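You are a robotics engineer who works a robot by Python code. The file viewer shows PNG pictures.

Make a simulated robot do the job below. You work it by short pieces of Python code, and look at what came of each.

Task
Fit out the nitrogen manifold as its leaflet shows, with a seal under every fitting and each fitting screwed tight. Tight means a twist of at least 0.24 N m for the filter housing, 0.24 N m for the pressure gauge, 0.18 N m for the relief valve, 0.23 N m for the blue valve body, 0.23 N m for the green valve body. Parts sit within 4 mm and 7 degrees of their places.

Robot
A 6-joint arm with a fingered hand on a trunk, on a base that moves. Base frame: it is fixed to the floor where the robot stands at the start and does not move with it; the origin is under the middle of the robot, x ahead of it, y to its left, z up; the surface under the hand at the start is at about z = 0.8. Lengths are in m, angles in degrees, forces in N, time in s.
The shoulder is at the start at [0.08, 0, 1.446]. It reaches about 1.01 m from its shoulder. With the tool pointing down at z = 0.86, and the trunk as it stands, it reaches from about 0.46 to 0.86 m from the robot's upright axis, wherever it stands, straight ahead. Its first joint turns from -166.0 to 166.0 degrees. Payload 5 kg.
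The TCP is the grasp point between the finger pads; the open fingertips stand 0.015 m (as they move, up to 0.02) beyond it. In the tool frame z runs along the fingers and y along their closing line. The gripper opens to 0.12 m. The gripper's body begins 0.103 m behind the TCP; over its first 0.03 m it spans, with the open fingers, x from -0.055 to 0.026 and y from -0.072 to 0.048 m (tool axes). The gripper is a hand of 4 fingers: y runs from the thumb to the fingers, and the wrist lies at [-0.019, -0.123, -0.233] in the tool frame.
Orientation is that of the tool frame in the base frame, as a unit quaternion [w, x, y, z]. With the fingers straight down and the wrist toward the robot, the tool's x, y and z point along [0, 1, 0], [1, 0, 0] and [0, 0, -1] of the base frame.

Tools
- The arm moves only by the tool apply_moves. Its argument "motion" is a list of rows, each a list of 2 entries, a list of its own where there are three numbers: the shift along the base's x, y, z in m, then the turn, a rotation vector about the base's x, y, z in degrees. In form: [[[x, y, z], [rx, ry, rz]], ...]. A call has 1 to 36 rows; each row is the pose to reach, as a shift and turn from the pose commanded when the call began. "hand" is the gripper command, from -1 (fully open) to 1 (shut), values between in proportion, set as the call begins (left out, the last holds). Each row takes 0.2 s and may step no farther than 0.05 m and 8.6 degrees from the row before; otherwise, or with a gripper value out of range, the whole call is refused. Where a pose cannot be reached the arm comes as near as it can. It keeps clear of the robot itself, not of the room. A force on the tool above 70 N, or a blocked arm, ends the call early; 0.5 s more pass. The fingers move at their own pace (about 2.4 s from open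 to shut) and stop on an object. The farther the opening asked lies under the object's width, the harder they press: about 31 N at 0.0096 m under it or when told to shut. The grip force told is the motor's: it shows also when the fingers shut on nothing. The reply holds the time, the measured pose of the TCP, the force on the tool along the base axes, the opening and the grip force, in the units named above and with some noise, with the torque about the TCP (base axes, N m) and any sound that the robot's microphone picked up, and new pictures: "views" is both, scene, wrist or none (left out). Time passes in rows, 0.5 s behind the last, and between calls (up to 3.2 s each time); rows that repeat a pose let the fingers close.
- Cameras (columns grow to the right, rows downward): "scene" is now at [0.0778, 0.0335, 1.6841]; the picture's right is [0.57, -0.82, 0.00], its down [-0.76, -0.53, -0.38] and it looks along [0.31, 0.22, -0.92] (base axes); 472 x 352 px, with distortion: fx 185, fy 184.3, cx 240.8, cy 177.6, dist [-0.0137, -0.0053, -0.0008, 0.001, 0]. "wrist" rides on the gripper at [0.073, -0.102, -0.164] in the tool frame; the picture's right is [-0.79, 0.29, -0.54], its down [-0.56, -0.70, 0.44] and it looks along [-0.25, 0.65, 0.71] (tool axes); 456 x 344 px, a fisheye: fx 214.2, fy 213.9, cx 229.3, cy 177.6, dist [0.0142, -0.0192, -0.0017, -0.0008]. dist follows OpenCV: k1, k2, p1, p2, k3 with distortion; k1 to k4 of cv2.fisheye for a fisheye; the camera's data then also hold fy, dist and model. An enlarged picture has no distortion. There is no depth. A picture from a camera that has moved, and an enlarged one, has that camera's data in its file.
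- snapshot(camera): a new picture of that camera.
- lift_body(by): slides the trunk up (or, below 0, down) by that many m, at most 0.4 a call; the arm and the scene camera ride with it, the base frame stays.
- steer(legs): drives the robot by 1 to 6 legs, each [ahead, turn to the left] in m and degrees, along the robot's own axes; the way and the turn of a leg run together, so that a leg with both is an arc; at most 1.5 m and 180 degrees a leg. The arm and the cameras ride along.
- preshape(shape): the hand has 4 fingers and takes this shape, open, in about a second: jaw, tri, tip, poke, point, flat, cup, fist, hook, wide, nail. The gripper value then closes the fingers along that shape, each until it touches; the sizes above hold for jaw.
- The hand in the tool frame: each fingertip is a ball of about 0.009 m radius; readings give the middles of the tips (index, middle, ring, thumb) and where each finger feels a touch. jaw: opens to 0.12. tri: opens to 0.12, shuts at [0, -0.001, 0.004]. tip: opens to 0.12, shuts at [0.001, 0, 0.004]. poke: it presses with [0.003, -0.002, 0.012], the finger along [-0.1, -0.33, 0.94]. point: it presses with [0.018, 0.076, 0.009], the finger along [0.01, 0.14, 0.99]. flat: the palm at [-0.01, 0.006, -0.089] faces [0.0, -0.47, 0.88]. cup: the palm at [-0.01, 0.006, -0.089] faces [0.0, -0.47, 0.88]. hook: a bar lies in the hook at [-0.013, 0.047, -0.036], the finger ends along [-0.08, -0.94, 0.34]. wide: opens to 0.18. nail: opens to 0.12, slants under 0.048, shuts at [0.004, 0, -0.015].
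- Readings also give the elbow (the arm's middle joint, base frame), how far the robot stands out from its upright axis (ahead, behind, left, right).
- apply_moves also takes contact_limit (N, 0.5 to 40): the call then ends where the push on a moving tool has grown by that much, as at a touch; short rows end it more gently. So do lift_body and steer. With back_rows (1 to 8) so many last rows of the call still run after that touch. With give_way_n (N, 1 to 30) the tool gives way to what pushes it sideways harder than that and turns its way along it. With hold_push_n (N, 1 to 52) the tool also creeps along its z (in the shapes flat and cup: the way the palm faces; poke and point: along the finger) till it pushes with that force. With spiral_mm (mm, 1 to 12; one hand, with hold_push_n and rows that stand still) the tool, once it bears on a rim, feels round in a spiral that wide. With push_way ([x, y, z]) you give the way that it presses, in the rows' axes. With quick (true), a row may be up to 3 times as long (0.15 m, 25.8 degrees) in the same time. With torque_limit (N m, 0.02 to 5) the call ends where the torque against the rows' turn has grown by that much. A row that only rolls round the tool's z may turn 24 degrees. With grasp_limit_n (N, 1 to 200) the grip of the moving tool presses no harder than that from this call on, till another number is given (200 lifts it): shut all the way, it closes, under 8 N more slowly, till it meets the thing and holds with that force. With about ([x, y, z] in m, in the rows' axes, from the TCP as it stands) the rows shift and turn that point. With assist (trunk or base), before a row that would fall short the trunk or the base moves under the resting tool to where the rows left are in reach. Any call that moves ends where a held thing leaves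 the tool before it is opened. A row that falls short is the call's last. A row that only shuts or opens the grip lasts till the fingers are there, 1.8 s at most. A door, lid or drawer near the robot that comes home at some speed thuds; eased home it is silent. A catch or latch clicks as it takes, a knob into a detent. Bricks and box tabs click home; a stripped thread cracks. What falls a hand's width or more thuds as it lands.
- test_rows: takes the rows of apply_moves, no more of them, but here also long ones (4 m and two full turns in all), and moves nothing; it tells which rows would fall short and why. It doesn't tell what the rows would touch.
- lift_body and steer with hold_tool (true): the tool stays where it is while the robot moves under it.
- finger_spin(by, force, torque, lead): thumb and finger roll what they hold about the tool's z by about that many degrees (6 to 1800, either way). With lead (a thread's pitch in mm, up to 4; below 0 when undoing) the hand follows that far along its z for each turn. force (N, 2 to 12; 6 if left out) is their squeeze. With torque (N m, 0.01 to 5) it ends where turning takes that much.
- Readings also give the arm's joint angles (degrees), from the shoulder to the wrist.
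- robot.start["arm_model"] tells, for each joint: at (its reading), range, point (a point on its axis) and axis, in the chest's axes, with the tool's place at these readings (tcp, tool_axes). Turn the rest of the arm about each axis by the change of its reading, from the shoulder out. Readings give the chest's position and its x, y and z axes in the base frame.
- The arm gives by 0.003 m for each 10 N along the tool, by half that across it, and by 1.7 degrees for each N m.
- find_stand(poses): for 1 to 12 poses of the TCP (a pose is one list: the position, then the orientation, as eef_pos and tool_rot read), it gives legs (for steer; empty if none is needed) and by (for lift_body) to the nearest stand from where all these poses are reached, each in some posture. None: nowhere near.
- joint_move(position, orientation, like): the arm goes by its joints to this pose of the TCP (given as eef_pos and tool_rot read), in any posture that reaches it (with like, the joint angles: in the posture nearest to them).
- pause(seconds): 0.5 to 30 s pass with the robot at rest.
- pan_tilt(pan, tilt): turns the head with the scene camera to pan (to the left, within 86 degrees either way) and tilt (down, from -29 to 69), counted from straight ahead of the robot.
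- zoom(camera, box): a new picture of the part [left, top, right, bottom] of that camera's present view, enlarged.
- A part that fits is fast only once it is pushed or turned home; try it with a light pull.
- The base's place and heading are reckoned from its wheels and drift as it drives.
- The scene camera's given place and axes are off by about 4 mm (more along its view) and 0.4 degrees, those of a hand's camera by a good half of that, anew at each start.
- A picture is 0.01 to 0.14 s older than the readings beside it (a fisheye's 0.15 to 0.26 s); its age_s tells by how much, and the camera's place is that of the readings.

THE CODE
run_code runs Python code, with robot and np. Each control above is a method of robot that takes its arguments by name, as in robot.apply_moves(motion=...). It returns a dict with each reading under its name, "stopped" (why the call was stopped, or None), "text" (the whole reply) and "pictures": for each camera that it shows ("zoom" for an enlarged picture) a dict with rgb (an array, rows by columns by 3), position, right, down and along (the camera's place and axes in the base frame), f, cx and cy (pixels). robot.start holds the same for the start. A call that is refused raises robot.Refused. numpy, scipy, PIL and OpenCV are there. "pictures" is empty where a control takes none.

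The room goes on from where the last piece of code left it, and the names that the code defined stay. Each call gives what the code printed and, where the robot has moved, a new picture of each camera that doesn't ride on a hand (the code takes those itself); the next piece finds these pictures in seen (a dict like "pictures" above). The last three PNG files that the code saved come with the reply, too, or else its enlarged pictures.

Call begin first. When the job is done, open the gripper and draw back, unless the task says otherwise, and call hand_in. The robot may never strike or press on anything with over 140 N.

Request:
begin()

```text
The code runs in /workdir/runs/start0.
time_s: 0.0
eef_pos: [0.6366, 0.326, 1.0605]
tool_rot: [0.001, 0.707, 0.707, 0.001]
contact_force: [0.0, -0.6, 0.6]
wrist_torque: [-0.02, 0.0, 0.04]
opening: 0.1198
finger_force: 0.1
shape: jaw
fingertips: [[0.008, 0.0675, 0.004], [-0.0143, 0.0699, 0.004], [-0.0358, 0.0697, -0.0003], [-0.0002, -0.0695, 0.0018]]
joint angles: [-35.3, 30.4, 0.0, 97.8, -20.4, -96.2, 27.2]
elbow: [0.2735, 0.1371, 1.1143]
trunk travel left (down, up): [-0.725, 0.115]
robot x, y, heading: [0.0031, 0.0006, 0.1]
stands out: [0.728, 0.296, 0.417, 0.338]
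chest position: [-0.0, -0.0007, 1.4469]
chest axes: [[1.0, 0.0, -0.0001], [0.0, 1.0, -0.0001], [0.0001, 0.0001, 1.0]]
head pan, tilt: [35.0, 67.4]
at 0 s; pictures: scene
```

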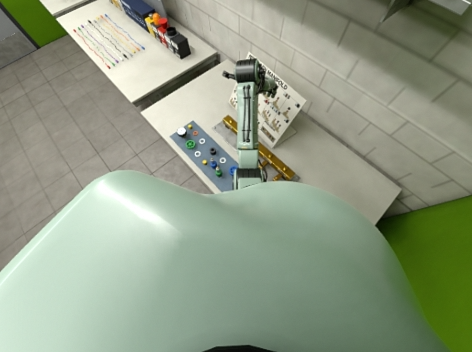

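```python
from PIL import Image
import json
print(robot.start.keys())
print(json.dumps(robot.start["arm_model"], default=lambda o: np.array(o).tolist()))
def save(p,name,scale=1):
    im=Image.fromarray(np.array(p['rgb']).astype(np.uint8))
    if scale!=1: im=im.resize((int(im.width*scale),int(im.height*scale)),Image.LANCZOS)
    im.save(name)
r=robot.snapshot(camera='wrist'); print(r['text']); p=r['pictures']['wrist']; print({k:v for k,v in p.items() if k!='rgb'}); save(p,'w.png',2)
r=robot.zoom(camera='scene',box=[150,40,330,200]); p=r['pictures']['zoom']; print({k:v for k,v in p.items() if k!='rgb'},p['rgb'].shape); save(p,'z.png')
```

```text
dict_keys(['stopped', 'text', 'time_s', 'eef_pos', 'tool_rot', 'contact_force', 'wrist_torque', 'opening', 'finger_force', 'shape', 'fingertips', 'joint angles', 'elbow', 'trunk travel left (down, up)', 'robot x, y, heading', 'stands out', 'chest position', 'chest axes', 'head pan, tilt', 'pictures', 'arm_model'])
{"at": [-35.29, 30.42, 0.0, 97.76, -20.45, -96.17, 27.18], "range": [[-164.0, 164.0], [-66.0, 124.0], [0.0, 0.0], [2.0, 147.0], [-164.0, 164.0], [-115.0, 115.0], [-172.0, 172.0]], "point": [[0.0799, -0.0002, 0.1051], [0.0799, -0.0002, 0.0001], [0.1304, 0.0356, -0.1052], [0.2754, 0.1382, -0.3314], [0.3647, 0.2014, -0.2946], [0.513, 0.3064, -0.1517], [0.5551, 0.3064, -0.2076]], "axis": [[0.0001, 0.0001, -1.0], [0.5776, -0.8163, 0.0], [0.0, 0.0, 0.0], [0.5776, -0.8163, 0.0], [0.6416, 0.454, 0.6182], [0.3649, -0.8896, 0.2746], [0.6018, 0.0004, -0.7987]], "slides": [false, false, false, false, false, false, false], "tcp": [0.6359, 0.3259, -0.3847], "tool_axes": [[-0.0002, 1.0, 0.0004], [1.0, 0.0002, 0.0], [0.0, 0.0004, -1.0]]}
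taken
{'position': array([0.5332, 0.3995, 1.2243]), 'right': array([ 0.2886, -0.7893,  0.5419]), 'down': array([-0.701 , -0.5597, -0.4419]), 'along': array([ 0.6521, -0.2523, -0.7149]), 'f': 214.2, 'cx': 229.3, 'cy': 177.6, 'fy': 213.9, 'dist': array([ 0.0142, -0.0192, -0.0017, -0.0008]), 'model': 'fisheye', 'age_s': 0.177}
{'position': array([0.0778, 0.0335, 1.6841]), 'right': array([ 0.5738, -0.819 ,  0.    ]), 'down': array([-0.7562, -0.5299, -0.3839]), 'along': array([ 0.3144,  0.2203, -0.9234]), 'f': 399.0, 'cx': 238.2, 'cy': 301.8, 'age_s': 0.03} (351, 472, 3)
at 0 s; pictures: w.png, z.png
```

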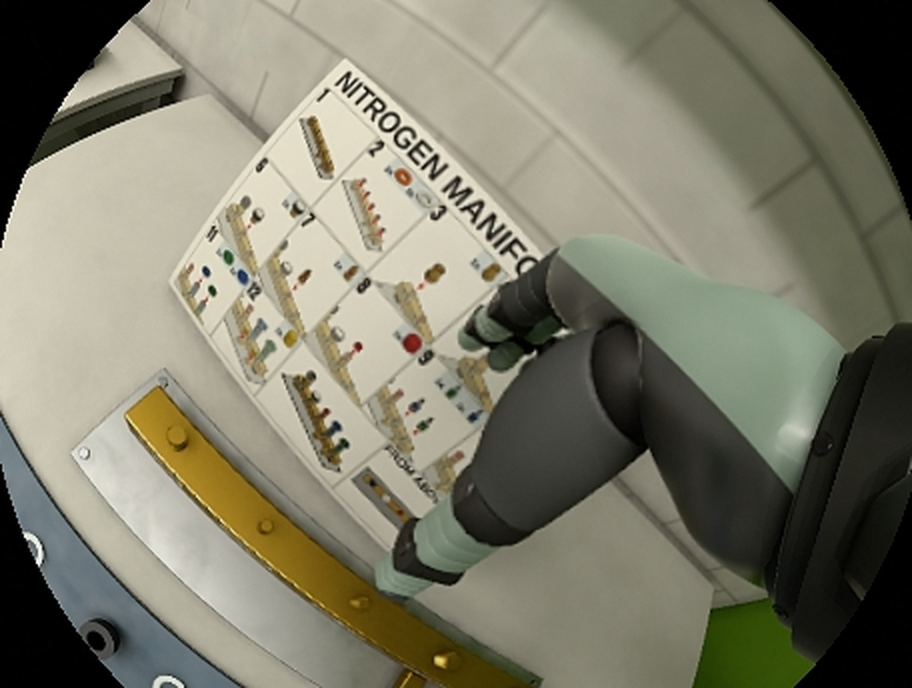

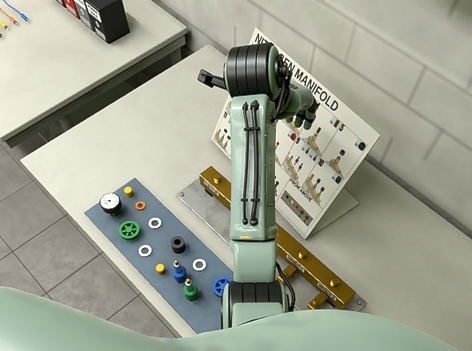

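```python
import cv2
from scipy.spatial.transform import Rotation as Rot
np.set_printoptions(precision=4,suppress=True)
def Q2R(q): return Rot.from_quat([q[1],q[2],q[3],q[0]])
def R2Q(R):
    q=R.as_quat(); return [float(q[3]),float(q[0]),float(q[1]),float(q[2])]
def ray(p,u,v):
    fx=p['f']; fy=p.get('fy',fx)
    if 'dist' in p and p.get('dist') is not None:
        K=np.array([[fx,0,p['cx']],[0,fy,p['cy']],[0,0,1.]])
        pt=np.array([[[u,v]]],float)
        if p.get('model')=='fisheye': x,y=cv2.fisheye.undistortPoints(pt,K,np.array(p['dist'],float))[0,0]
        else: x,y=cv2.undistortPoints(pt,K,np.array(p['dist'],float))[0,0]
    else: x=(u-p['cx'])/fx; y=(v-p['cy'])/fy
    d=np.array(p['right'])*x+np.array(p['down'])*y+np.array(p['along'])
    return np.array(p['position']),d/np.linalg.norm(d)
def onz(p,u,v,z):
    o,d=ray(p,u,v); return o+d*(z-o[2])/d[2]
def proj(p,X):
    X=np.atleast_2d(np.array(X,float))-np.array(p['position'])
    c=np.stack([X@np.array(p['right']),X@np.array(p['down']),X@np.array(p['along'])],1)
    fx=p['f']; fy=p.get('fy',fx)
    K=np.array([[fx,0,p['cx']],[0,fy,p['cy']],[0,0,1.]])
    if 'dist' in p and p.get('dist') is not None:
        if p.get('model')=='fisheye': return cv2.fisheye.projectPoints(c[None],np.zeros(3),np.zeros(3),K,np.array(p['dist'],float))[0][0]
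        return cv2.projectPoints(c,np.zeros(3),np.zeros(3),K,np.array(p['dist'],float))[0][:,0]
    return np.stack([fx*c[:,0]/c[:,2]+p['cx'],fy*c[:,1]/c[:,2]+p['cy']],1)
def tri(obs):
    A=np.zeros((3,3));b=np.zeros(3)
    for p,u,v in obs:
        o,d=ray(p,u,v);M=np.eye(3)-np.outer(d,d);A+=M;b+=M@o
    X=np.linalg.solve(A,b)
    return X,[float(np.linalg.norm(np.cross(X-ray(*o)[0],ray(*o)[1]))) for o in obs]
def zoom(cam,box,name=None,scale=2):
    p=robot.zoom(camera=cam,box=[int(b) for b in box])['pictures']['zoom']
    if name: save(p,name,scale)
    return p
def snap(cam,name=None,scale=2):
    p=robot.snapshot(camera=cam)['pictures'][cam]
    if name: save(p,name,scale)
    return p
zoom('wrist',[80,25,230,150],'a.png')
zoom('wrist',[80,120,230,270],'b.png')
print(r.keys())
```

```text
dict_keys(['stopped', 'text', '2.16 times; it has an f, cx and cy of its own', 'pictures'])
at 0 s; pictures: a.png, b.png
```

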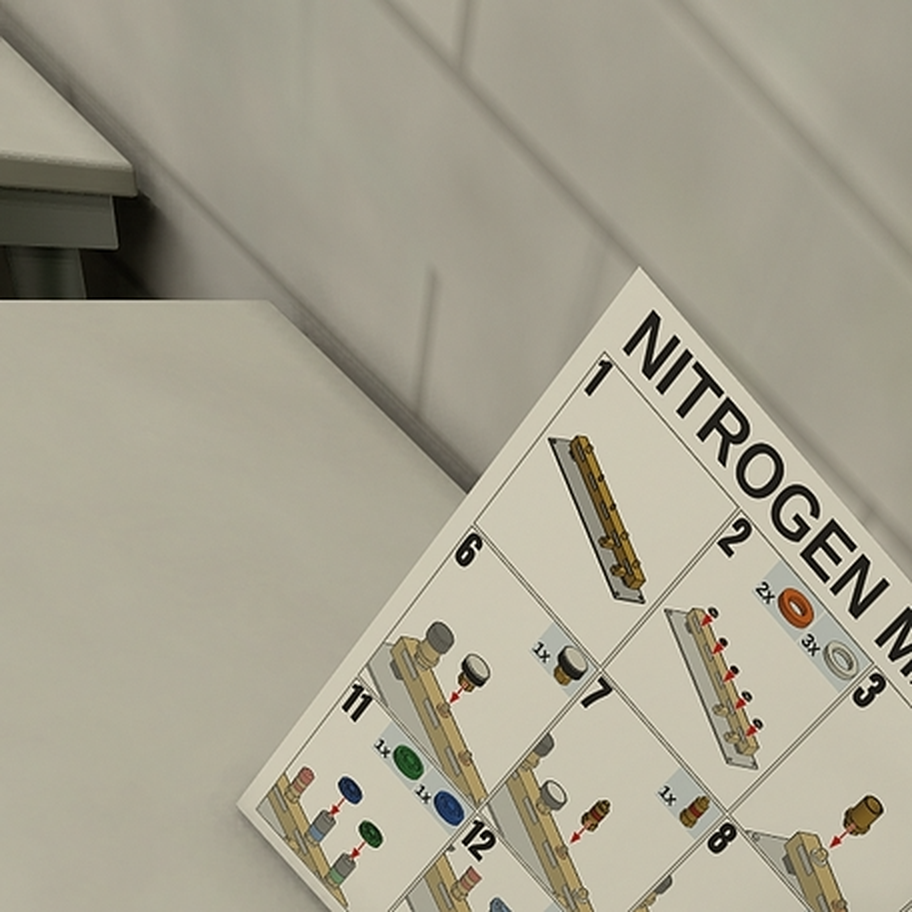

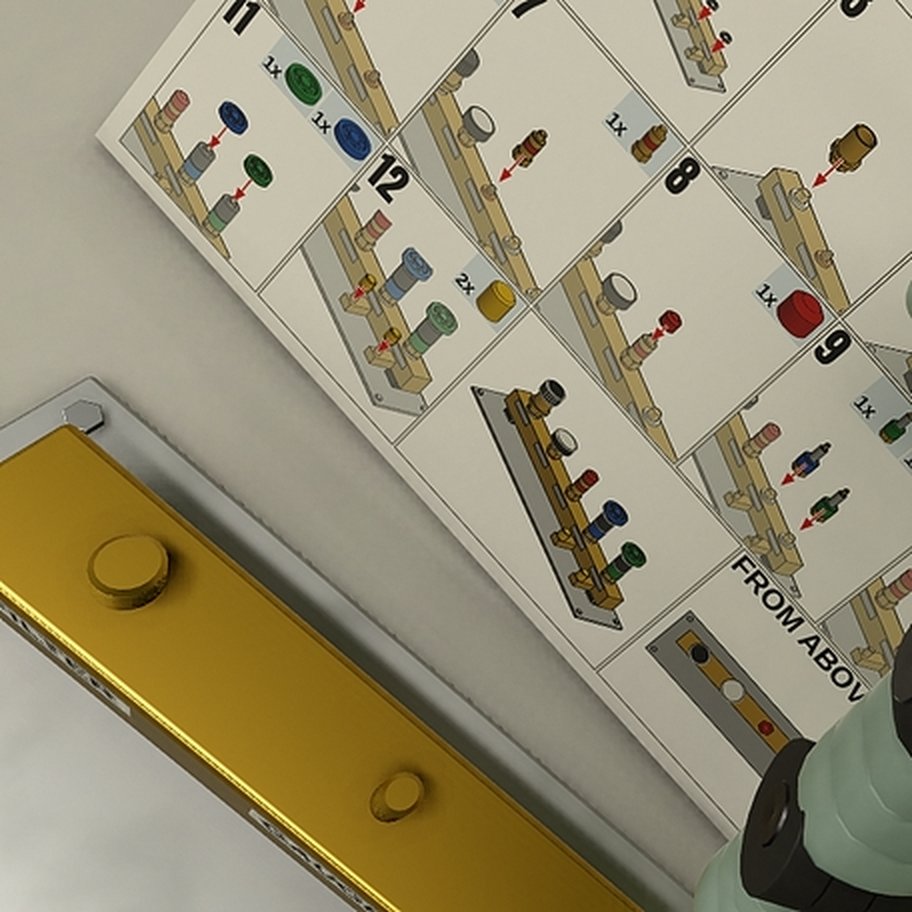

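```python
for n,(u,v) in dict(mat1=(84,212),mat2=(135,177),gauge=(110,203),gw=(129,231),bw=(222,288),plate1=(178,195),plate2=(366,301),leafBR=(305,238),tabc=(20,160),tabfar=(210,45)).items():
    print(n,onz(p,u,v,0.8))
w=snap('wrist')
for n,(u,v) in dict(plate1=(36,226),plate2=(82,185),leafBL=(85,141),s1=(88,218),s2=(132,263),s3=(179,301),s4=(223,330)).items():
    print(n,onz(w,u,v,0.8),onz(w,u,v,0.85))
import time
```

```text
mat1 [0.3554 0.7265 0.8   ]
mat2 [0.5208 0.6915 0.8   ]
gauge [0.4164 0.6895 0.8   ]
gw [0.3792 0.5901 0.8   ]
bw [0.386  0.2976 0.8   ]
plate1 [0.5413 0.5568 0.8   ]
plate2 [ 0.5566 -0.0058  0.8   ]
leafBR [0.6228 0.2057 0.8   ]
tabc [0.3804 0.9957 0.8   ]
tabfar [1.072 0.843 0.8  ]
plate1 [0.5449 0.5612 0.8   ] [0.5435 0.5422 0.85  ]
plate2 [0.6726 0.5333 0.8   ] [0.6562 0.5176 0.85  ]
leafBL [0.7583 0.5987 0.8   ] [0.7318 0.5753 0.85  ]
s1 [0.625  0.4821 0.8   ] [0.6142 0.4724 0.85  ]
s2 [0.5984 0.3646 0.8   ] [0.5908 0.3687 0.85  ]
s3 [0.5734 0.2486 0.8   ] [0.5687 0.2664 0.85  ]
s4 [0.5476 0.1306 0.8   ] [0.5459 0.1623 0.85  ]
at 0 s; pictures: none, as the robot has not moved
```

```python
S={'pos':np.array(robot.start['eef_pos']),'R':Q2R(robot.start['tool_rot']),'last':robot.start}
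RDOWN=Rot.from_matrix(np.array([[0,1,0],[1,0,0],[0,0,-1.]]).T)
S['R']=RDOWN
def RZ(a): return Rot.from_euler('z',a,degrees=True)
def brief(r):
    s=f"t={r.get('time_s')} pos={r.get('eef_pos')} F={r.get('contact_force')} T={r.get('wrist_torque')} open={r.get('opening')} ff={r.get('finger_force')} j={r.get('joint angles')} stop={r.get('stopped')}"
    return s
def rows_to(pos,R,step=0.04,astep=7.0,p0=None,R0=None):
    p0=S['pos'] if p0 is None else p0; R0=S['R'] if R0 is None else R0
    d=np.array(pos)-p0; rv=(R*R0.inv()).as_rotvec(degrees=True)
    n=int(max(1,np.ceil(np.linalg.norm(d)/step),np.ceil(np.linalg.norm(rv)/astep)))
    return [[(d*k/n).tolist(),(rv*k/n).tolist()] for k in range(1,n+1)]
rows=rows_to([0.55,0.0,1.15],RZ(0)*RDOWN)
print(robot.test_rows(motion=rows)['text'])
r=robot.apply_moves(motion=rows); print(r['text'])
print(r.keys())
w=snap('wrist','w.png')
```

```text
would fall short: row 8, 9 (row 8: joint 5 at its end (1 is at the shoulder); short by 0.038 m and 0.0 degrees; the last pose is in reach with the trunk moved by 0.05 m; with assist the robot looks for a place from which the rows are in reach)
fingertips at the last pose, as now bent (base frame): [[0.617, 0.008, 1.147], [0.618, -0.014, 1.146], [0.618, -0.036, 1.151], [0.48, 0.0, 1.149]]
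time_s: 2.0
eef_pos: [0.5687, 0.0729, 1.1281]
tool_rot: [0.0, 0.705, 0.709, 0.004]
contact_force: [0.1, 0.1, -0.5]
wrist_torque: [0.0, -0.02, 0.01]
opening: 0.1195
finger_force: 0.1
shape: jaw
fingertips: [[0.008, 0.0675, 0.004], [-0.0143, 0.0699, 0.004], [-0.0358, 0.0697, -0.0003], [-0.0002, -0.0695, 0.0018]]
joint angles: [-7.9, 20.1, 0.0, 132.3, -4.8, -115.1, 4.4]
elbow: [0.2543, 0.0222, 1.0782]
out of reach, approached as far as the arm can: row 8 (row 8: joint 5 at its end (1 is at the shoulder); short by 0.039 m and 0.0 degrees)
joints allow a turn about the tool's z of: [0.0, -20.0]
trunk travel left (down, up): [-0.725, 0.115]
robot x, y, heading: [0.0031, 0.0006, 0.1]
stands out: [0.661, 0.296, 0.338, 0.338]
chest position: [0.0001, -0.0002, 1.4469]
chest axes: [[1.0, 0.0001, -0.0001], [-0.0001, 1.0, -0.0005], [0.0001, 0.0005, 1.0]]
head pan, tilt: [35.0, 67.4]
dict_keys(['stopped', 'text', 'time_s', 'eef_pos', 'tool_rot', 'contact_force', 'wrist_torque', 'opening', 'finger_force', 'shape', 'fingertips', 'joint angles', 'elbow', 'out of reach, approached as far as the arm can', "joints allow a turn about the tool's z of", 'trunk travel left (down, up)', 'robot x, y, heading', 'stands out', 'chest position', 'chest axes', 'head pan, tilt', 'pictures'])
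at 2 s; pictures: scene, w.png
```

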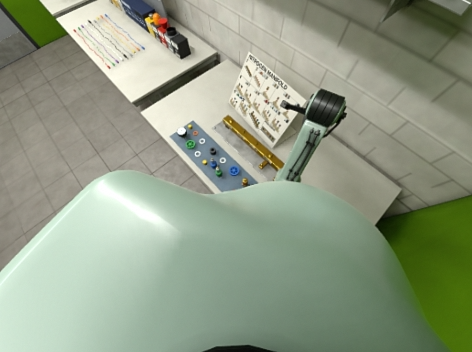

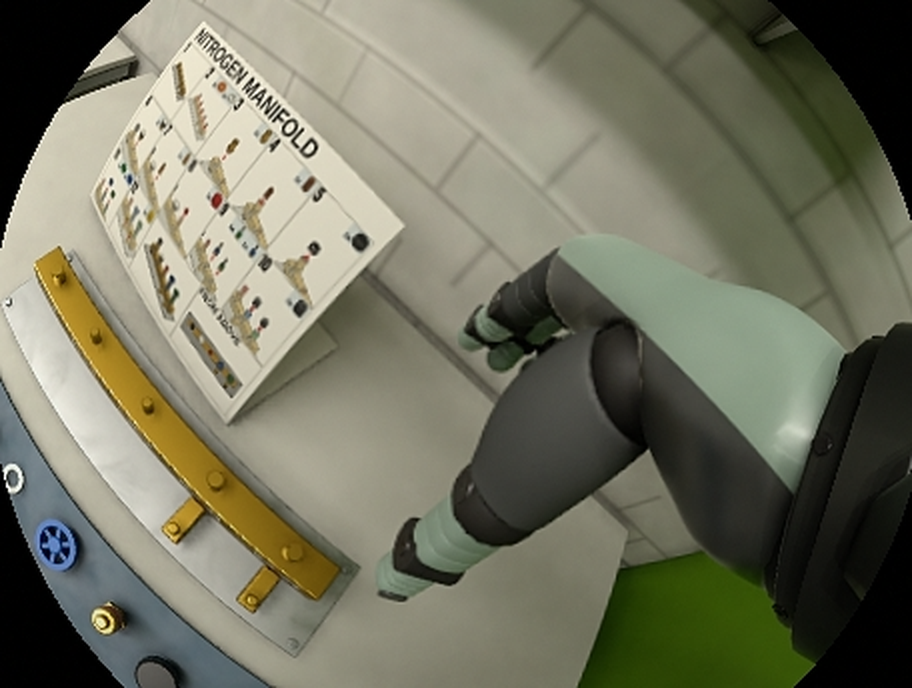

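```python
def mosaic(pics,X):
    # X: HxWx3 points -> colours from best zoom pics
    H,W,_=X.shape; out=np.zeros((H,W,3),np.float32); best=np.full((H,W),-1e9)
    for p in pics:
        Y=X-np.array(p['position']); c=[Y@np.array(p[k]) for k in('right','down','along')]
        u=p['f']*c[0]/c[2]+p['cx']; v=p.get('fy',p['f'])*c[1]/c[2]+p['cy']
        h,w_,_=p['rgb'].shape
        m=np.minimum(np.minimum(u,w_-1-u),np.minimum(v,h-1-v)); m[c[2]<=0]=-1
        im=cv2.remap(np.array(p['rgb']).astype(np.float32),u.astype(np.float32),v.astype(np.float32),cv2.INTER_CUBIC)
        ok=(m>0)&(m>best); out[ok]=im[ok]; best[ok]=m[ok]
    return np.clip(out,0,255).astype(np.uint8)
cor=[(203/2,21/2),(405/2,226/2),(228/2,422/2),(90/2,197/2)]
D=np.array([ray(w,*c)[1] for c in cor])
# parallelogram: TL*a + BR*c = TR*b + BL*d
s=np.linalg.solve(np.stack([D[1],-D[2],D[3]],1),D[0]); lam=np.array([1,*s])
P=D*lam[:,None]; k=(0.8-w['position'][2])/P[2,2]; P=P*k+w['position']; print(P, np.linalg.norm(P[1]-P[0]),np.linalg.norm(P[3]-P[0]))
LEAF=P
zs=[]
for x in range(35,200,50):
    for y in range(5,205,45):
        zs.append(zoom('wrist',[x,y,x+66,y+60]))
print(zs[0]['f'],zs[0]['rgb'].shape)
def plane(P0,ex,ey,W,H):
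    s,t=np.meshgrid(np.linspace(0,1,W),np.linspace(0,1,H)); return P0+s[...,None]*ex+t[...,None]*ey
im=mosaic(zs,plane(P[0],P[1]-P[0],P[3]-P[0],1600,1200)); Image.fromarray(im).save('leaf.png')
```

```text
[[0.8967 0.5509 1.0602]
 [0.768  0.1565 1.0609]
 [0.6265 0.2037 0.8   ]
 [0.7552 0.5981 0.7993]] 0.4148224622399185 0.3005602967673194
310.4 (456, 456, 3)
at 2 s; pictures: leaf.png
```

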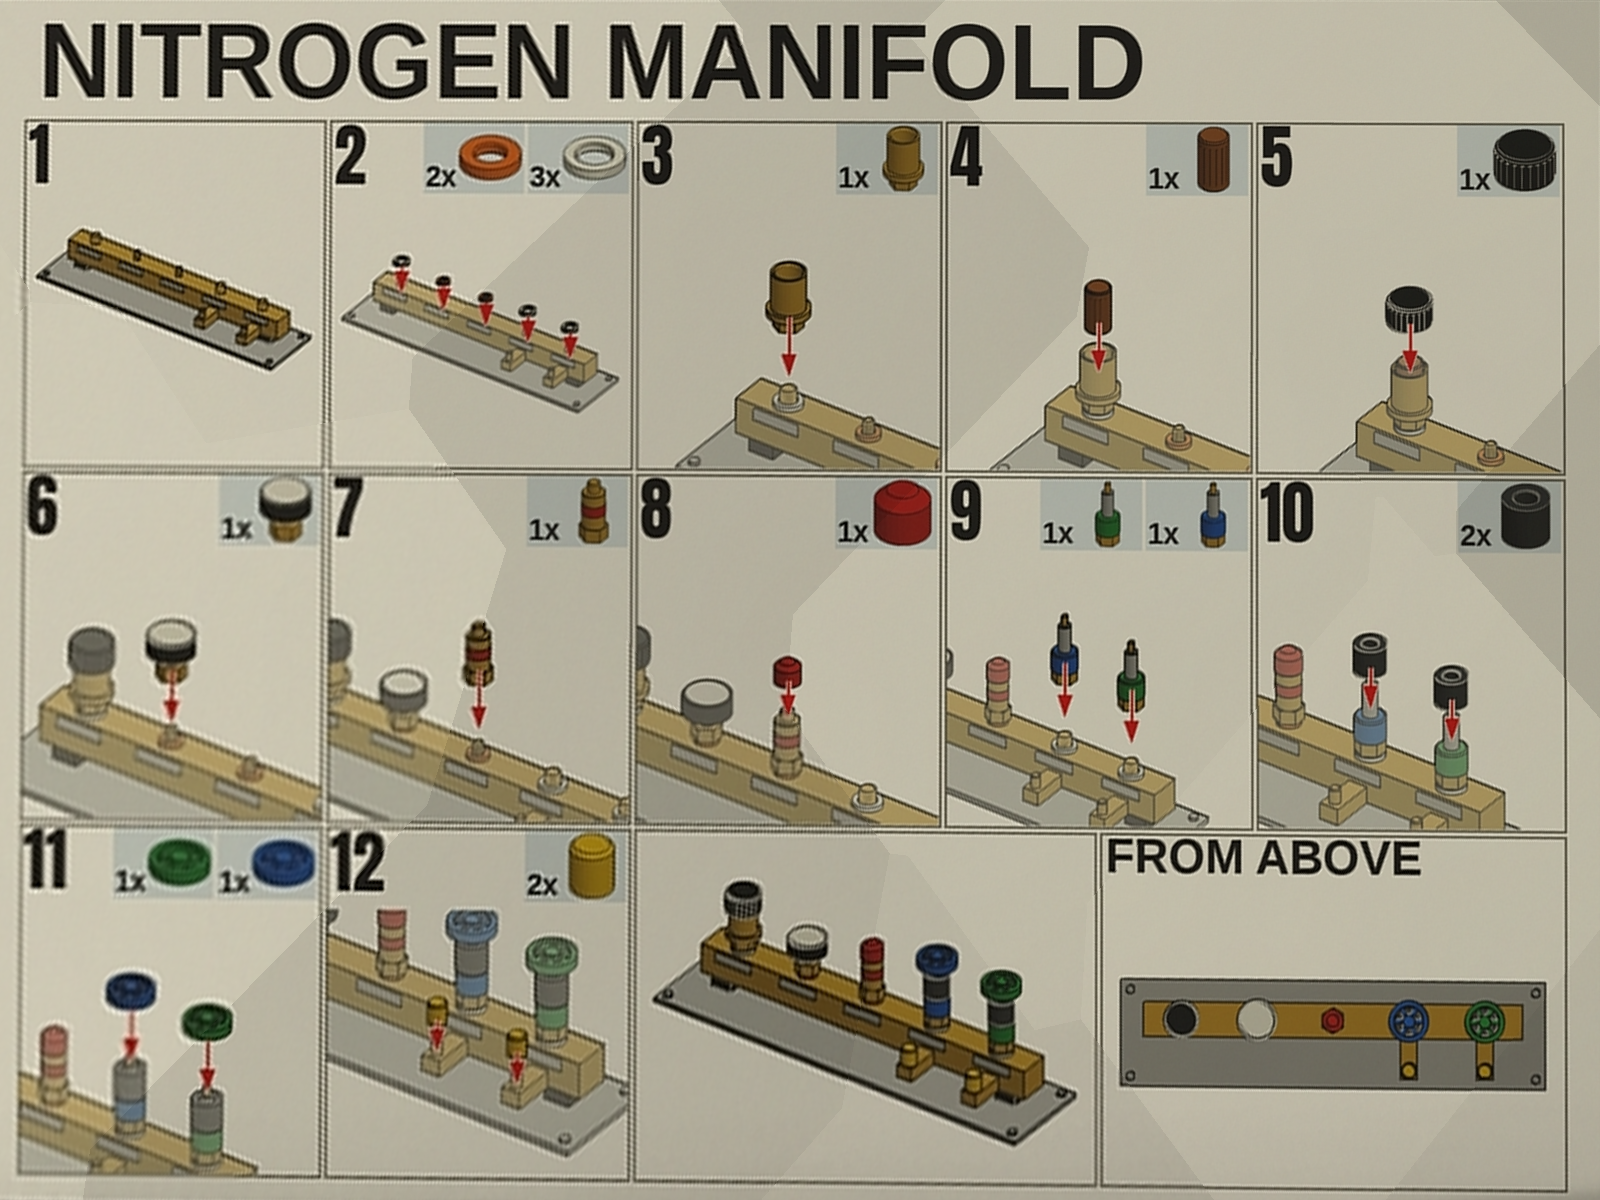

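```python
zs=[]
for x in range(155,290,40):
    for y in range(100,200,30):
        zs.append(zoom('scene',[x,y,x+56,y+42]))
print(zs[0]['f'],zs[0]['rgb'].shape)
# top view: image right = -y, image down = -x
def topview(zs,x0,x1,y0,y1,z,res=0.0005):
    return mosaic(zs,plane(np.array([x1,y1,z]),np.array([0,y0-y1,0]),np.array([x0-x1,0,0]),int((y1-y0)/res),int((x1-x0)/res)))
Image.fromarray(topview(zs,0.2,0.72,-0.05,0.8,0.8)).save('top.png')
```

```text
1523.5 (351, 472, 3)
at 2 s; pictures: top.png
```

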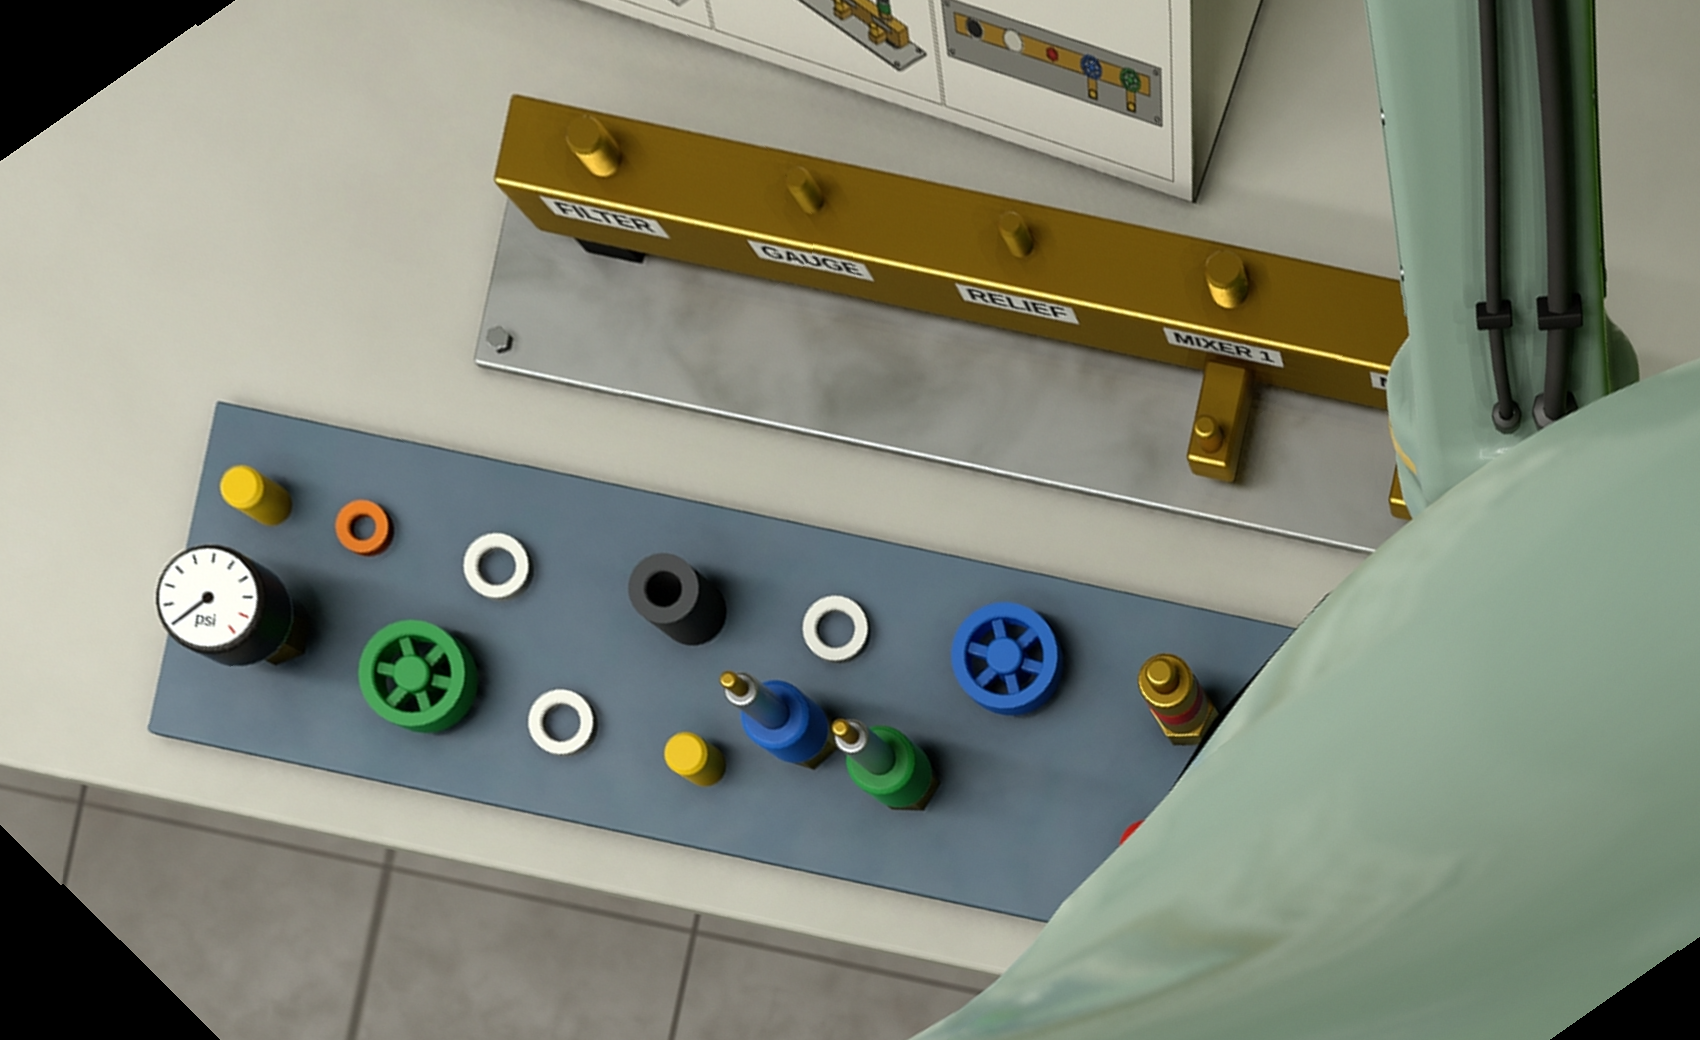

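```python
AM=robot.start['arm_model']
AT=np.array(AM['at']); PT=np.array(AM['point']); AX=np.array(AM['axis']); RG=np.array(AM['range'])
TCP0=np.array(AM['tcp']); TR0=np.array(AM['tool_axes']).T
IDX=[0,1,3,4,5,6]
def fk(q,full=False):
    R=np.eye(3); t=np.zeros(3); pts=[]
    for i in IDX:
        a=AX[i]/np.linalg.norm(AX[i]); Ri=Rot.from_rotvec(a*np.radians(q[i]-AT[i])).as_matrix()
        pts.append(R@PT[i]+t)
        t=R@(PT[i]-Ri@PT[i])+t; R=R@Ri
    if full: return R@TCP0+t,R@TR0,pts
    return R@TCP0+t,R@TR0
print(fk(r['joint angles'],True), np.array(r['eef_pos'])-np.array(r['chest position']))
print(fk([0,0,0,0,0,0,0],True))
r=robot.pan_tilt(pan=0,tilt=69); print(r['text']); print({k:v for k,v in r['pictures']['scene'].items() if k!='rgb'})
```

```text
(array([ 0.5691,  0.072 , -0.3175]), array([[-0.0026,  1.    ,  0.0077],
       [ 1.    ,  0.0025,  0.0081],
       [ 0.008 ,  0.0078, -0.9999]]), [array([ 0.0799, -0.0002,  0.1051]), array([ 0.0799, -0.0002,  0.0001]), array([ 0.2545,  0.0241, -0.369 ]), array([ 0.3383,  0.0357, -0.2905]), array([ 0.4444,  0.0505, -0.0856]), array([ 0.4869,  0.051 , -0.1412])]) [ 0.5686  0.0731 -0.3188]
(array([ 0.0379,  0.0194, -1.007 ]), array([[ 0.0001,  0.7987, -0.6017],
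       [ 1.    ,  0.    ,  0.0002],
       [ 0.0002, -0.6017, -0.7987]]), [array([ 0.0799, -0.0002,  0.1051]), array([ 0.0799, -0.0002,  0.0001]), array([ 0.1186, -0.0001, -0.407 ]), array([ 0.0799, -0.0001, -0.5158]), array([ 0.0799, -0.    , -0.747 ]), array([ 0.0799, -0.    , -0.8169])])
time_s: 3.4
eef_pos: [0.5686, 0.0729, 1.1284]
tool_rot: [0.0, 0.707, 0.707, 0.003]
contact_force: [0.5, 0.0, 0.0]
wrist_torque: [0.0, 0.03, 0.0]
opening: 0.1195
finger_force: 0.0
shape: jaw
fingertips: [[0.008, 0.0675, 0.004], [-0.0143, 0.0699, 0.004], [-0.0358, 0.0697, -0.0003], [-0.0002, -0.0695, 0.0018]]
joint angles: [-8.1, 20.1, 0.0, 132.3, -5.1, -115.2, 4.4]
elbow: [0.2537, 0.0225, 1.0764]
trunk travel left (down, up): [-0.725, 0.115]
robot x, y, heading: [0.0031, 0.0006, 0.1]
stands out: [0.661, 0.296, 0.338, 0.338]
chest position: [-0.0, -0.001, 1.4469]
chest axes: [[1.0, 0.0, 0.0], [0.0, 1.0, 0.0001], [0.0, -0.0001, 1.0]]
head pan, tilt: [0.1, 68.8]
{'position': array([ 0.0864, -0.0001,  1.6827]), 'right': array([ 0.0011, -1.    , -0.0001]), 'down': array([-0.9323, -0.001 , -0.3616]), 'along': array([ 0.3616,  0.0004, -0.9323]), 'f': 185.0, 'cx': 240.8, 'cy': 177.6, 'fy': 184.3, 'dist': array([-0.0137, -0.0053, -0.0008,  0.001 ,  0.    ]), 'model': 'radial', 'age_s': 0.027}
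at 3 s; pictures: scene
```

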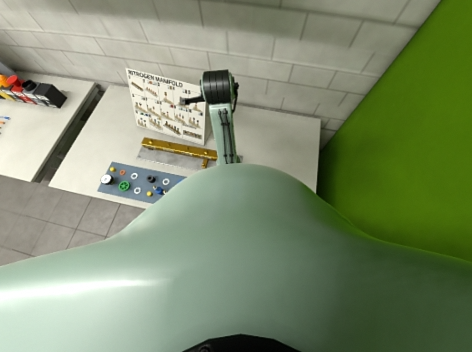

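```python
r=robot.pan_tilt(pan=85,tilt=45); save(r['pictures']['scene'],'a.png',2)
r=robot.pan_tilt(pan=-85,tilt=45); save(r['pictures']['scene'],'b.png',2)
r=robot.pan_tilt(pan=20,tilt=55); 
```

```text
at 11 s; pictures: scene, a.png, b.png
```

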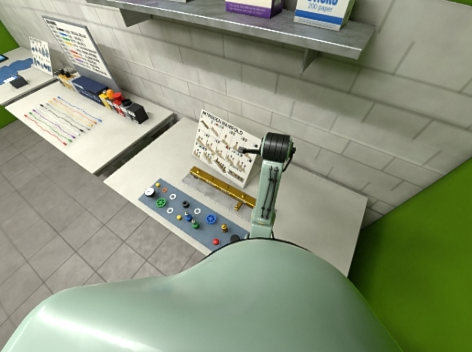

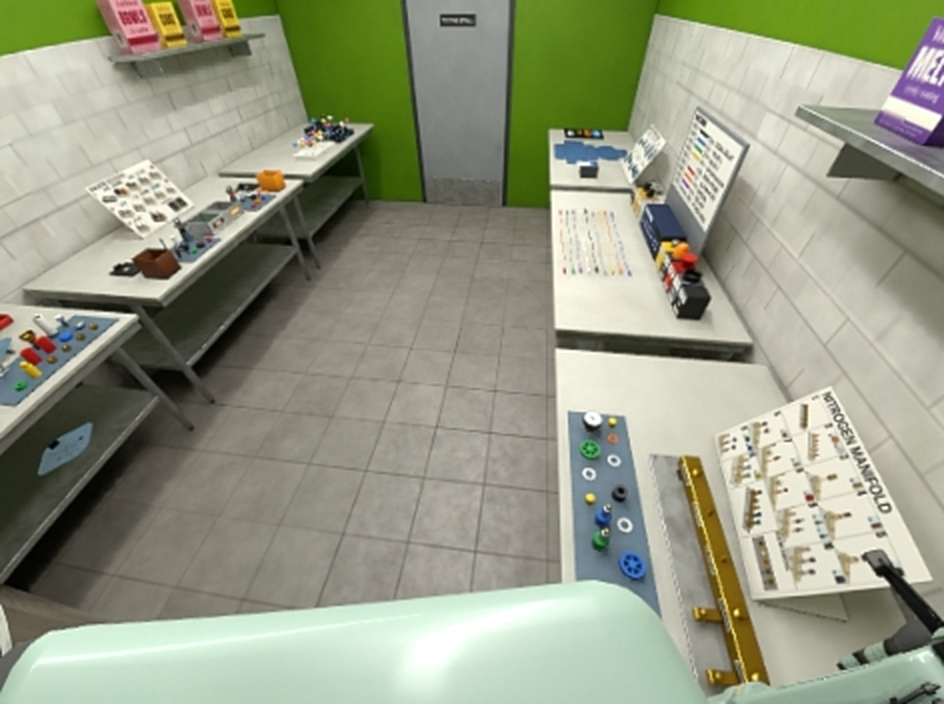

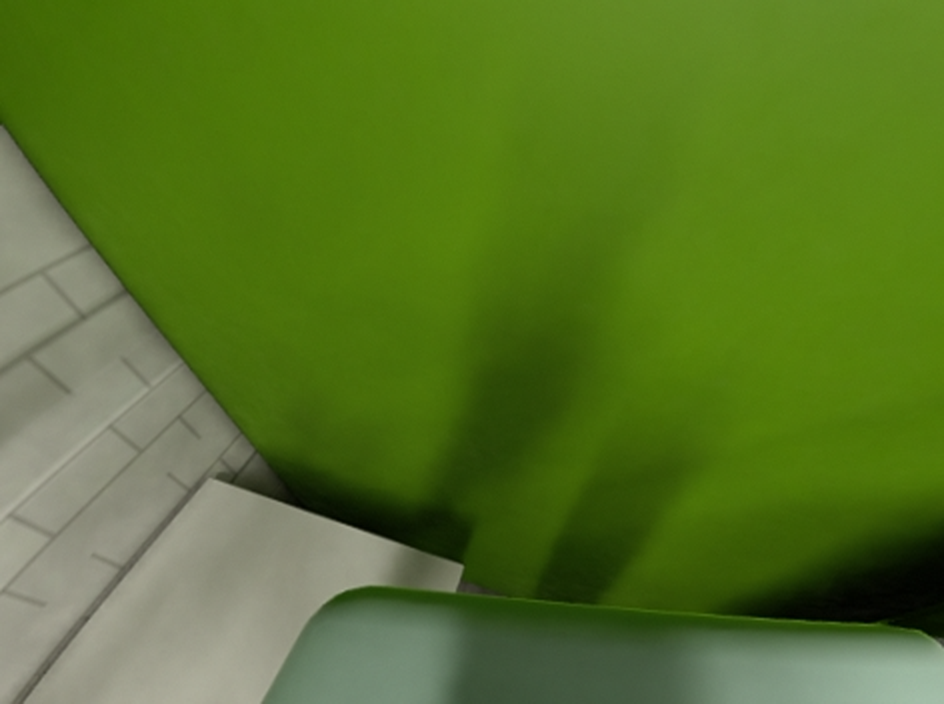

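```python
from scipy.optimize import least_squares
pa=r['pictures']['scene']
def ik(pos,R,q0):
    # pos in chest frame
    Rm=R.as_matrix() if hasattr(R,'as_matrix') else R
    def f(x):
        q=np.zeros(7); q[IDX]=x; p_,R_=fk(q)
        return np.r_[(p_-pos)*1000,Rot.from_matrix(R_@Rm.T).as_rotvec(degrees=True)*3]
    s=least_squares(f,np.clip(np.array(q0)[IDX],RG[IDX,0]+.1,RG[IDX,1]-.1),bounds=(RG[IDX,0],RG[IDX,1]),max_nfev=30)
    q=np.zeros(7); q[IDX]=s.x
    return q,np.linalg.norm(s.fun)
t0=time.time()
for cz in (1.447,1.55):
  for z in (0.81,0.92,1.0):
    for d in (0.4,0.45,0.5,0.6,0.7,0.78):
        out=[]
        for sg in (1,-1):
            q=np.array([0,20,0,100,0,-90,0.]); a=0; last=None
            while abs(a)<=180:
                q,e=ik(np.array([d,0,z-cz]),RZ(a)*RDOWN,q)
                if e>1: break
                last=a; a+=sg*15
            out.append(last)
        q,e=ik(np.array([d,0,z-cz]),RDOWN,[0,20,0,100,0,-90,0.])
        print(cz,z,d,out,q.round(0))
print(time.time()-t0)
```

```text
1.447 0.81 0.4 [105, -90] [  6. -26.   0. 119.   4. -56.  -7.]
1.447 0.81 0.45 [105, -105] [  4. -19.   0. 114.   3. -59.  -5.]
1.447 0.81 0.5 [120, -105] [  4. -12.   0. 109.   3. -60.  -4.]
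1.447 0.81 0.6 [135, -150] [  3.   2.   0.  94.   2. -60.  -3.]
1.447 0.81 0.7 [75, -90] [  2.  17.   0.  75.   2. -55.  -3.]
1.447 0.81 0.78 [30, -60] [  2.  31.   0.  53.   2. -47.  -3.]
1.447 0.92 0.4 [75, -75] [  6. -24.   0. 136.   3. -75.  -5.]
1.447 0.92 0.45 [75, -75] [  4. -16.   0. 131.   3. -78.  -4.]
1.447 0.92 0.5 [75, -75] [  4.  -9.   0. 125.   2. -79.  -3.]
1.447 0.92 0.6 [90, -90] [  3.   5.   0. 110.   2. -78.  -3.]
1.447 0.92 0.7 [105, -120] [  2.  18.   0.  92.   1. -73.  -2.]
1.447 0.92 0.78 [60, -90] [  2.  30.   0.  73.   1. -66.  -2.]
1.447 1.0 0.4 [None, None] [  6. -18.   0. 147.   4. -93.  -4.]
1.447 1.0 0.45 [45, -45] [  4. -10.   0. 141.   3. -94.  -3.]
1.447 1.0 0.5 [60, -60] [  4.  -3.   0. 134.   2. -94.  -3.]
1.447 1.0 0.6 [75, -75] [  3.  10.   0. 119.   2. -91.  -2.]
1.447 1.0 0.7 [120, -90] [  2.  22.   0. 100.   1. -85.  -2.]
1.447 1.0 0.78 [75, -90] [  2.  33.   0.  82.   1. -78.  -2.]
1.55 0.81 0.4 [165, -165] [  6. -23.   0.  99.   5. -40.  -9.]
1.55 0.81 0.45 [165, -165] [  4. -16.   0.  95.   4. -42.  -7.]
1.55 0.81 0.5 [165, -165] [  4. -10.   0.  89.   3. -43.  -5.]
1.55 0.81 0.6 [90, -105] [  3.   5.   0.  74.   3. -42.  -4.]
1.55 0.81 0.7 [30, -60] [  2.  22.   0.  50.   2. -35.  -4.]
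1.55 0.81 0.78 [None, None] [  2.  43.   0.  12.   2. -15.  -3.]
1.55 0.92 0.4 [90, -90] [  6. -26.   0. 120.   4. -57.  -7.]
1.55 0.92 0.45 [105, -90] [  4. -19.   0. 115.   3. -60.  -5.]
1.55 0.92 0.5 [105, -105] [  4. -12.   0. 110.   3. -61.  -4.]
1.55 0.92 0.6 [150, -165] [  3.   2.   0.  95.   2. -61.  -3.]
1.55 0.92 0.7 [75, -90] [  2.  17.   0.  76.   2. -56.  -3.]
1.55 0.92 0.78 [45, -60] [  2.  31.   0.  54.   2. -48.  -3.]
1.55 1.0 0.4 [75, -75] [  6. -25.   0. 133.   4. -71.  -6.]
1.55 1.0 0.45 [75, -75] [  4. -17.   0. 128.   3. -74.  -4.]
1.55 1.0 0.5 [90, -75] [  4. -10.   0. 122.   2. -75.  -4.]
1.55 1.0 0.6 [105, -90] [  3.   4.   0. 107.   2. -74.  -3.]
1.55 1.0 0.7 [105, -120] [  2.  18.   0.  89.   1. -69.  -2.]
1.55 1.0 0.78 [60, -75] [  2.  30.   0.  70.   1. -62.  -2.]
13.080504417419434
at 11 s; pictures: none, as the robot has not moved
```

```python
r=robot.steer(legs=[[-0.06,-11.5],[-0.26,-28]]); print(r['text'])
```

```text
time_s: 15.6
eef_pos: [0.4356, -0.0949, 1.1267]
tool_rot: [0.001, 0.815, 0.58, 0.003]
contact_force: [0.2, 0.4, 0.1]
wrist_torque: [0.0, 0.01, 0.0]
opening: 0.1195
finger_force: 0.2
shape: jaw
fingertips: [[0.008, 0.0675, 0.004], [-0.0143, 0.0699, 0.004], [-0.0358, 0.0697, -0.0003], [-0.0002, -0.0695, 0.0018]]
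joint angles: [-8.1, 20.2, 0.0, 132.3, -5.1, -115.2, 4.4]
elbow: [0.125, -0.035, 1.0766]
trunk travel left (down, up): [-0.725, 0.115]
robot x, y, heading: [-0.1247, 0.025, -19.1]
stands out: [0.661, 0.296, 0.338, 0.338]
chest position: [-0.1246, 0.0242, 1.4468]
chest axes: [[0.9441, -0.3296, 0.0], [0.3296, 0.9441, 0.0], [0.0, 0.0, 1.0]]
head pan, tilt: [20.1, 55.0]
stops so far: 1
stopped in leg 2: the robot was blocked (the scanner: something stands in the base's way); the commanded pose is now the measured one
at 16 s; pictures: scene
```

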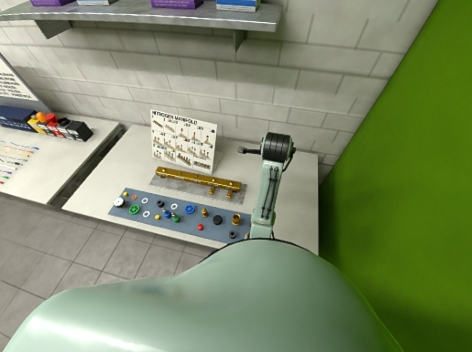

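```python
ims=[];PS=[]
for pan,tilt in((86,35),(86,69),(-86,35),(-86,69)):
    r=robot.pan_tilt(pan=pan,tilt=tilt); PS.append(r['pictures']['scene']); ims.append(np.array(r['pictures']['scene']['rgb']))
im=np.vstack([np.hstack(ims[:2]),np.hstack(ims[2:])]).astype(np.uint8)
Image.fromarray(im).resize((im.shape[1]*2,im.shape[0]*2),Image.LANCZOS).save('a.png')
```

```text
at 23 s; pictures: scene, a.png
```

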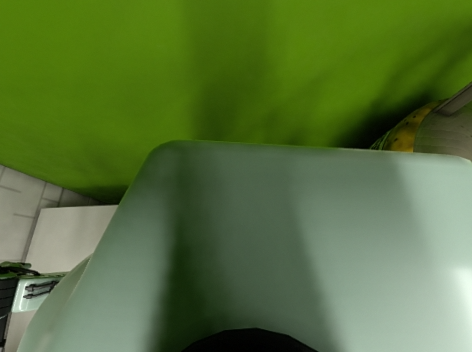

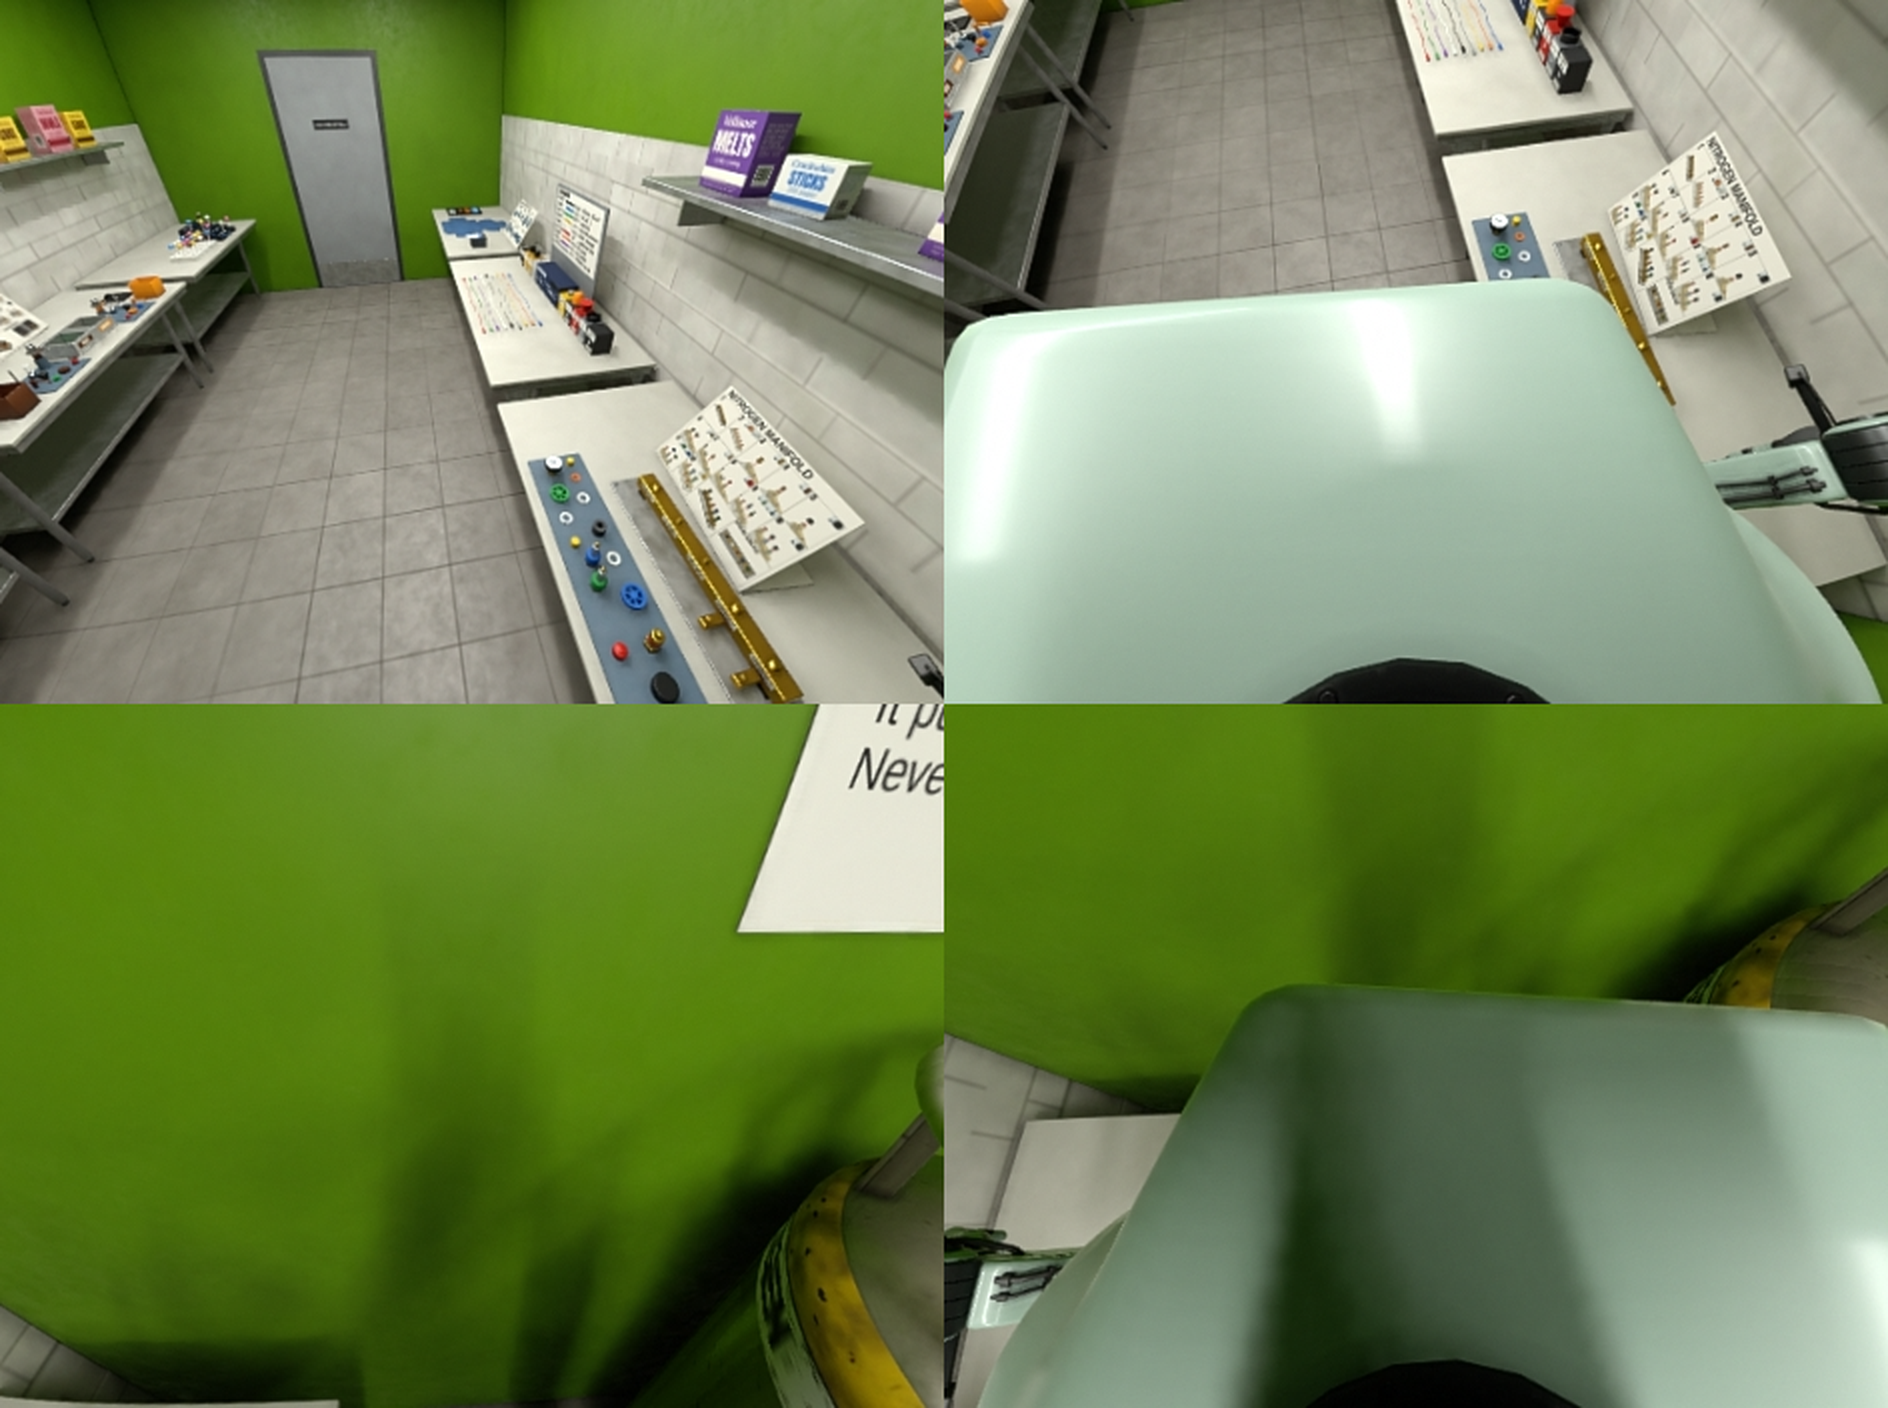

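```python
def sync(r):
    S['pos']=np.array(r['eef_pos'],float); S['R']=Q2R(r['tool_rot']); S['last']=r
r=robot.pan_tilt(pan=45,tilt=50); sync(r)
c=np.array(r['chest position'])+np.array(r['chest axes'][0])*0.08
rows=[]
for k in range(1,23):
    a=90*k/22
    d=S['pos']-c; d2=RZ(a).apply(d); d2[2]-=0.0 if k<14 else (k-14)*0.015
    rows.append([(d2-d).tolist(),[0,0,a]])
print(robot.test_rows(motion=rows)['text'])
r=robot.apply_moves(motion=rows); sync(r); print(brief(r))
u=S['pos']-c; u[2]=0; u/=np.linalg.norm(u)
ax=np.cross([0,0,1],u)
rows=rows_to(S['pos']-u*0.05+[0,0,-0.15],Rot.from_rotvec(ax*np.radians(35))*S['R'])
print(S['pos'],u,robot.test_rows(motion=rows)['text'])
```

```text
every row is in reach
fingertips at the last pose, as now bent (base frame): [[0.059, 0.549, 1.005], [0.081, 0.543, 1.004], [0.101, 0.536, 1.009], [0.022, 0.417, 1.006]]
t=30.6 pos=[0.0435, 0.4838, 1.0104] F=[0.2, -0.1, -0.6] T=[0.03, -0.02, 0.01] open=0.1195 ff=0.0 j=[-98.2, 7.0, 0.0, 124.3, -4.7, -94.3, 6.3] stop=None
[0.0435 0.4838 1.0104] [0.1871 0.9823 0.    ] every row is in reach
fingertips at the last pose, as now bent (base frame): [[0.047, 0.486, 0.816], [0.068, 0.48, 0.816], [0.09, 0.476, 0.822], [0.015, 0.379, 0.895]]
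at 31 s; pictures: scene
```

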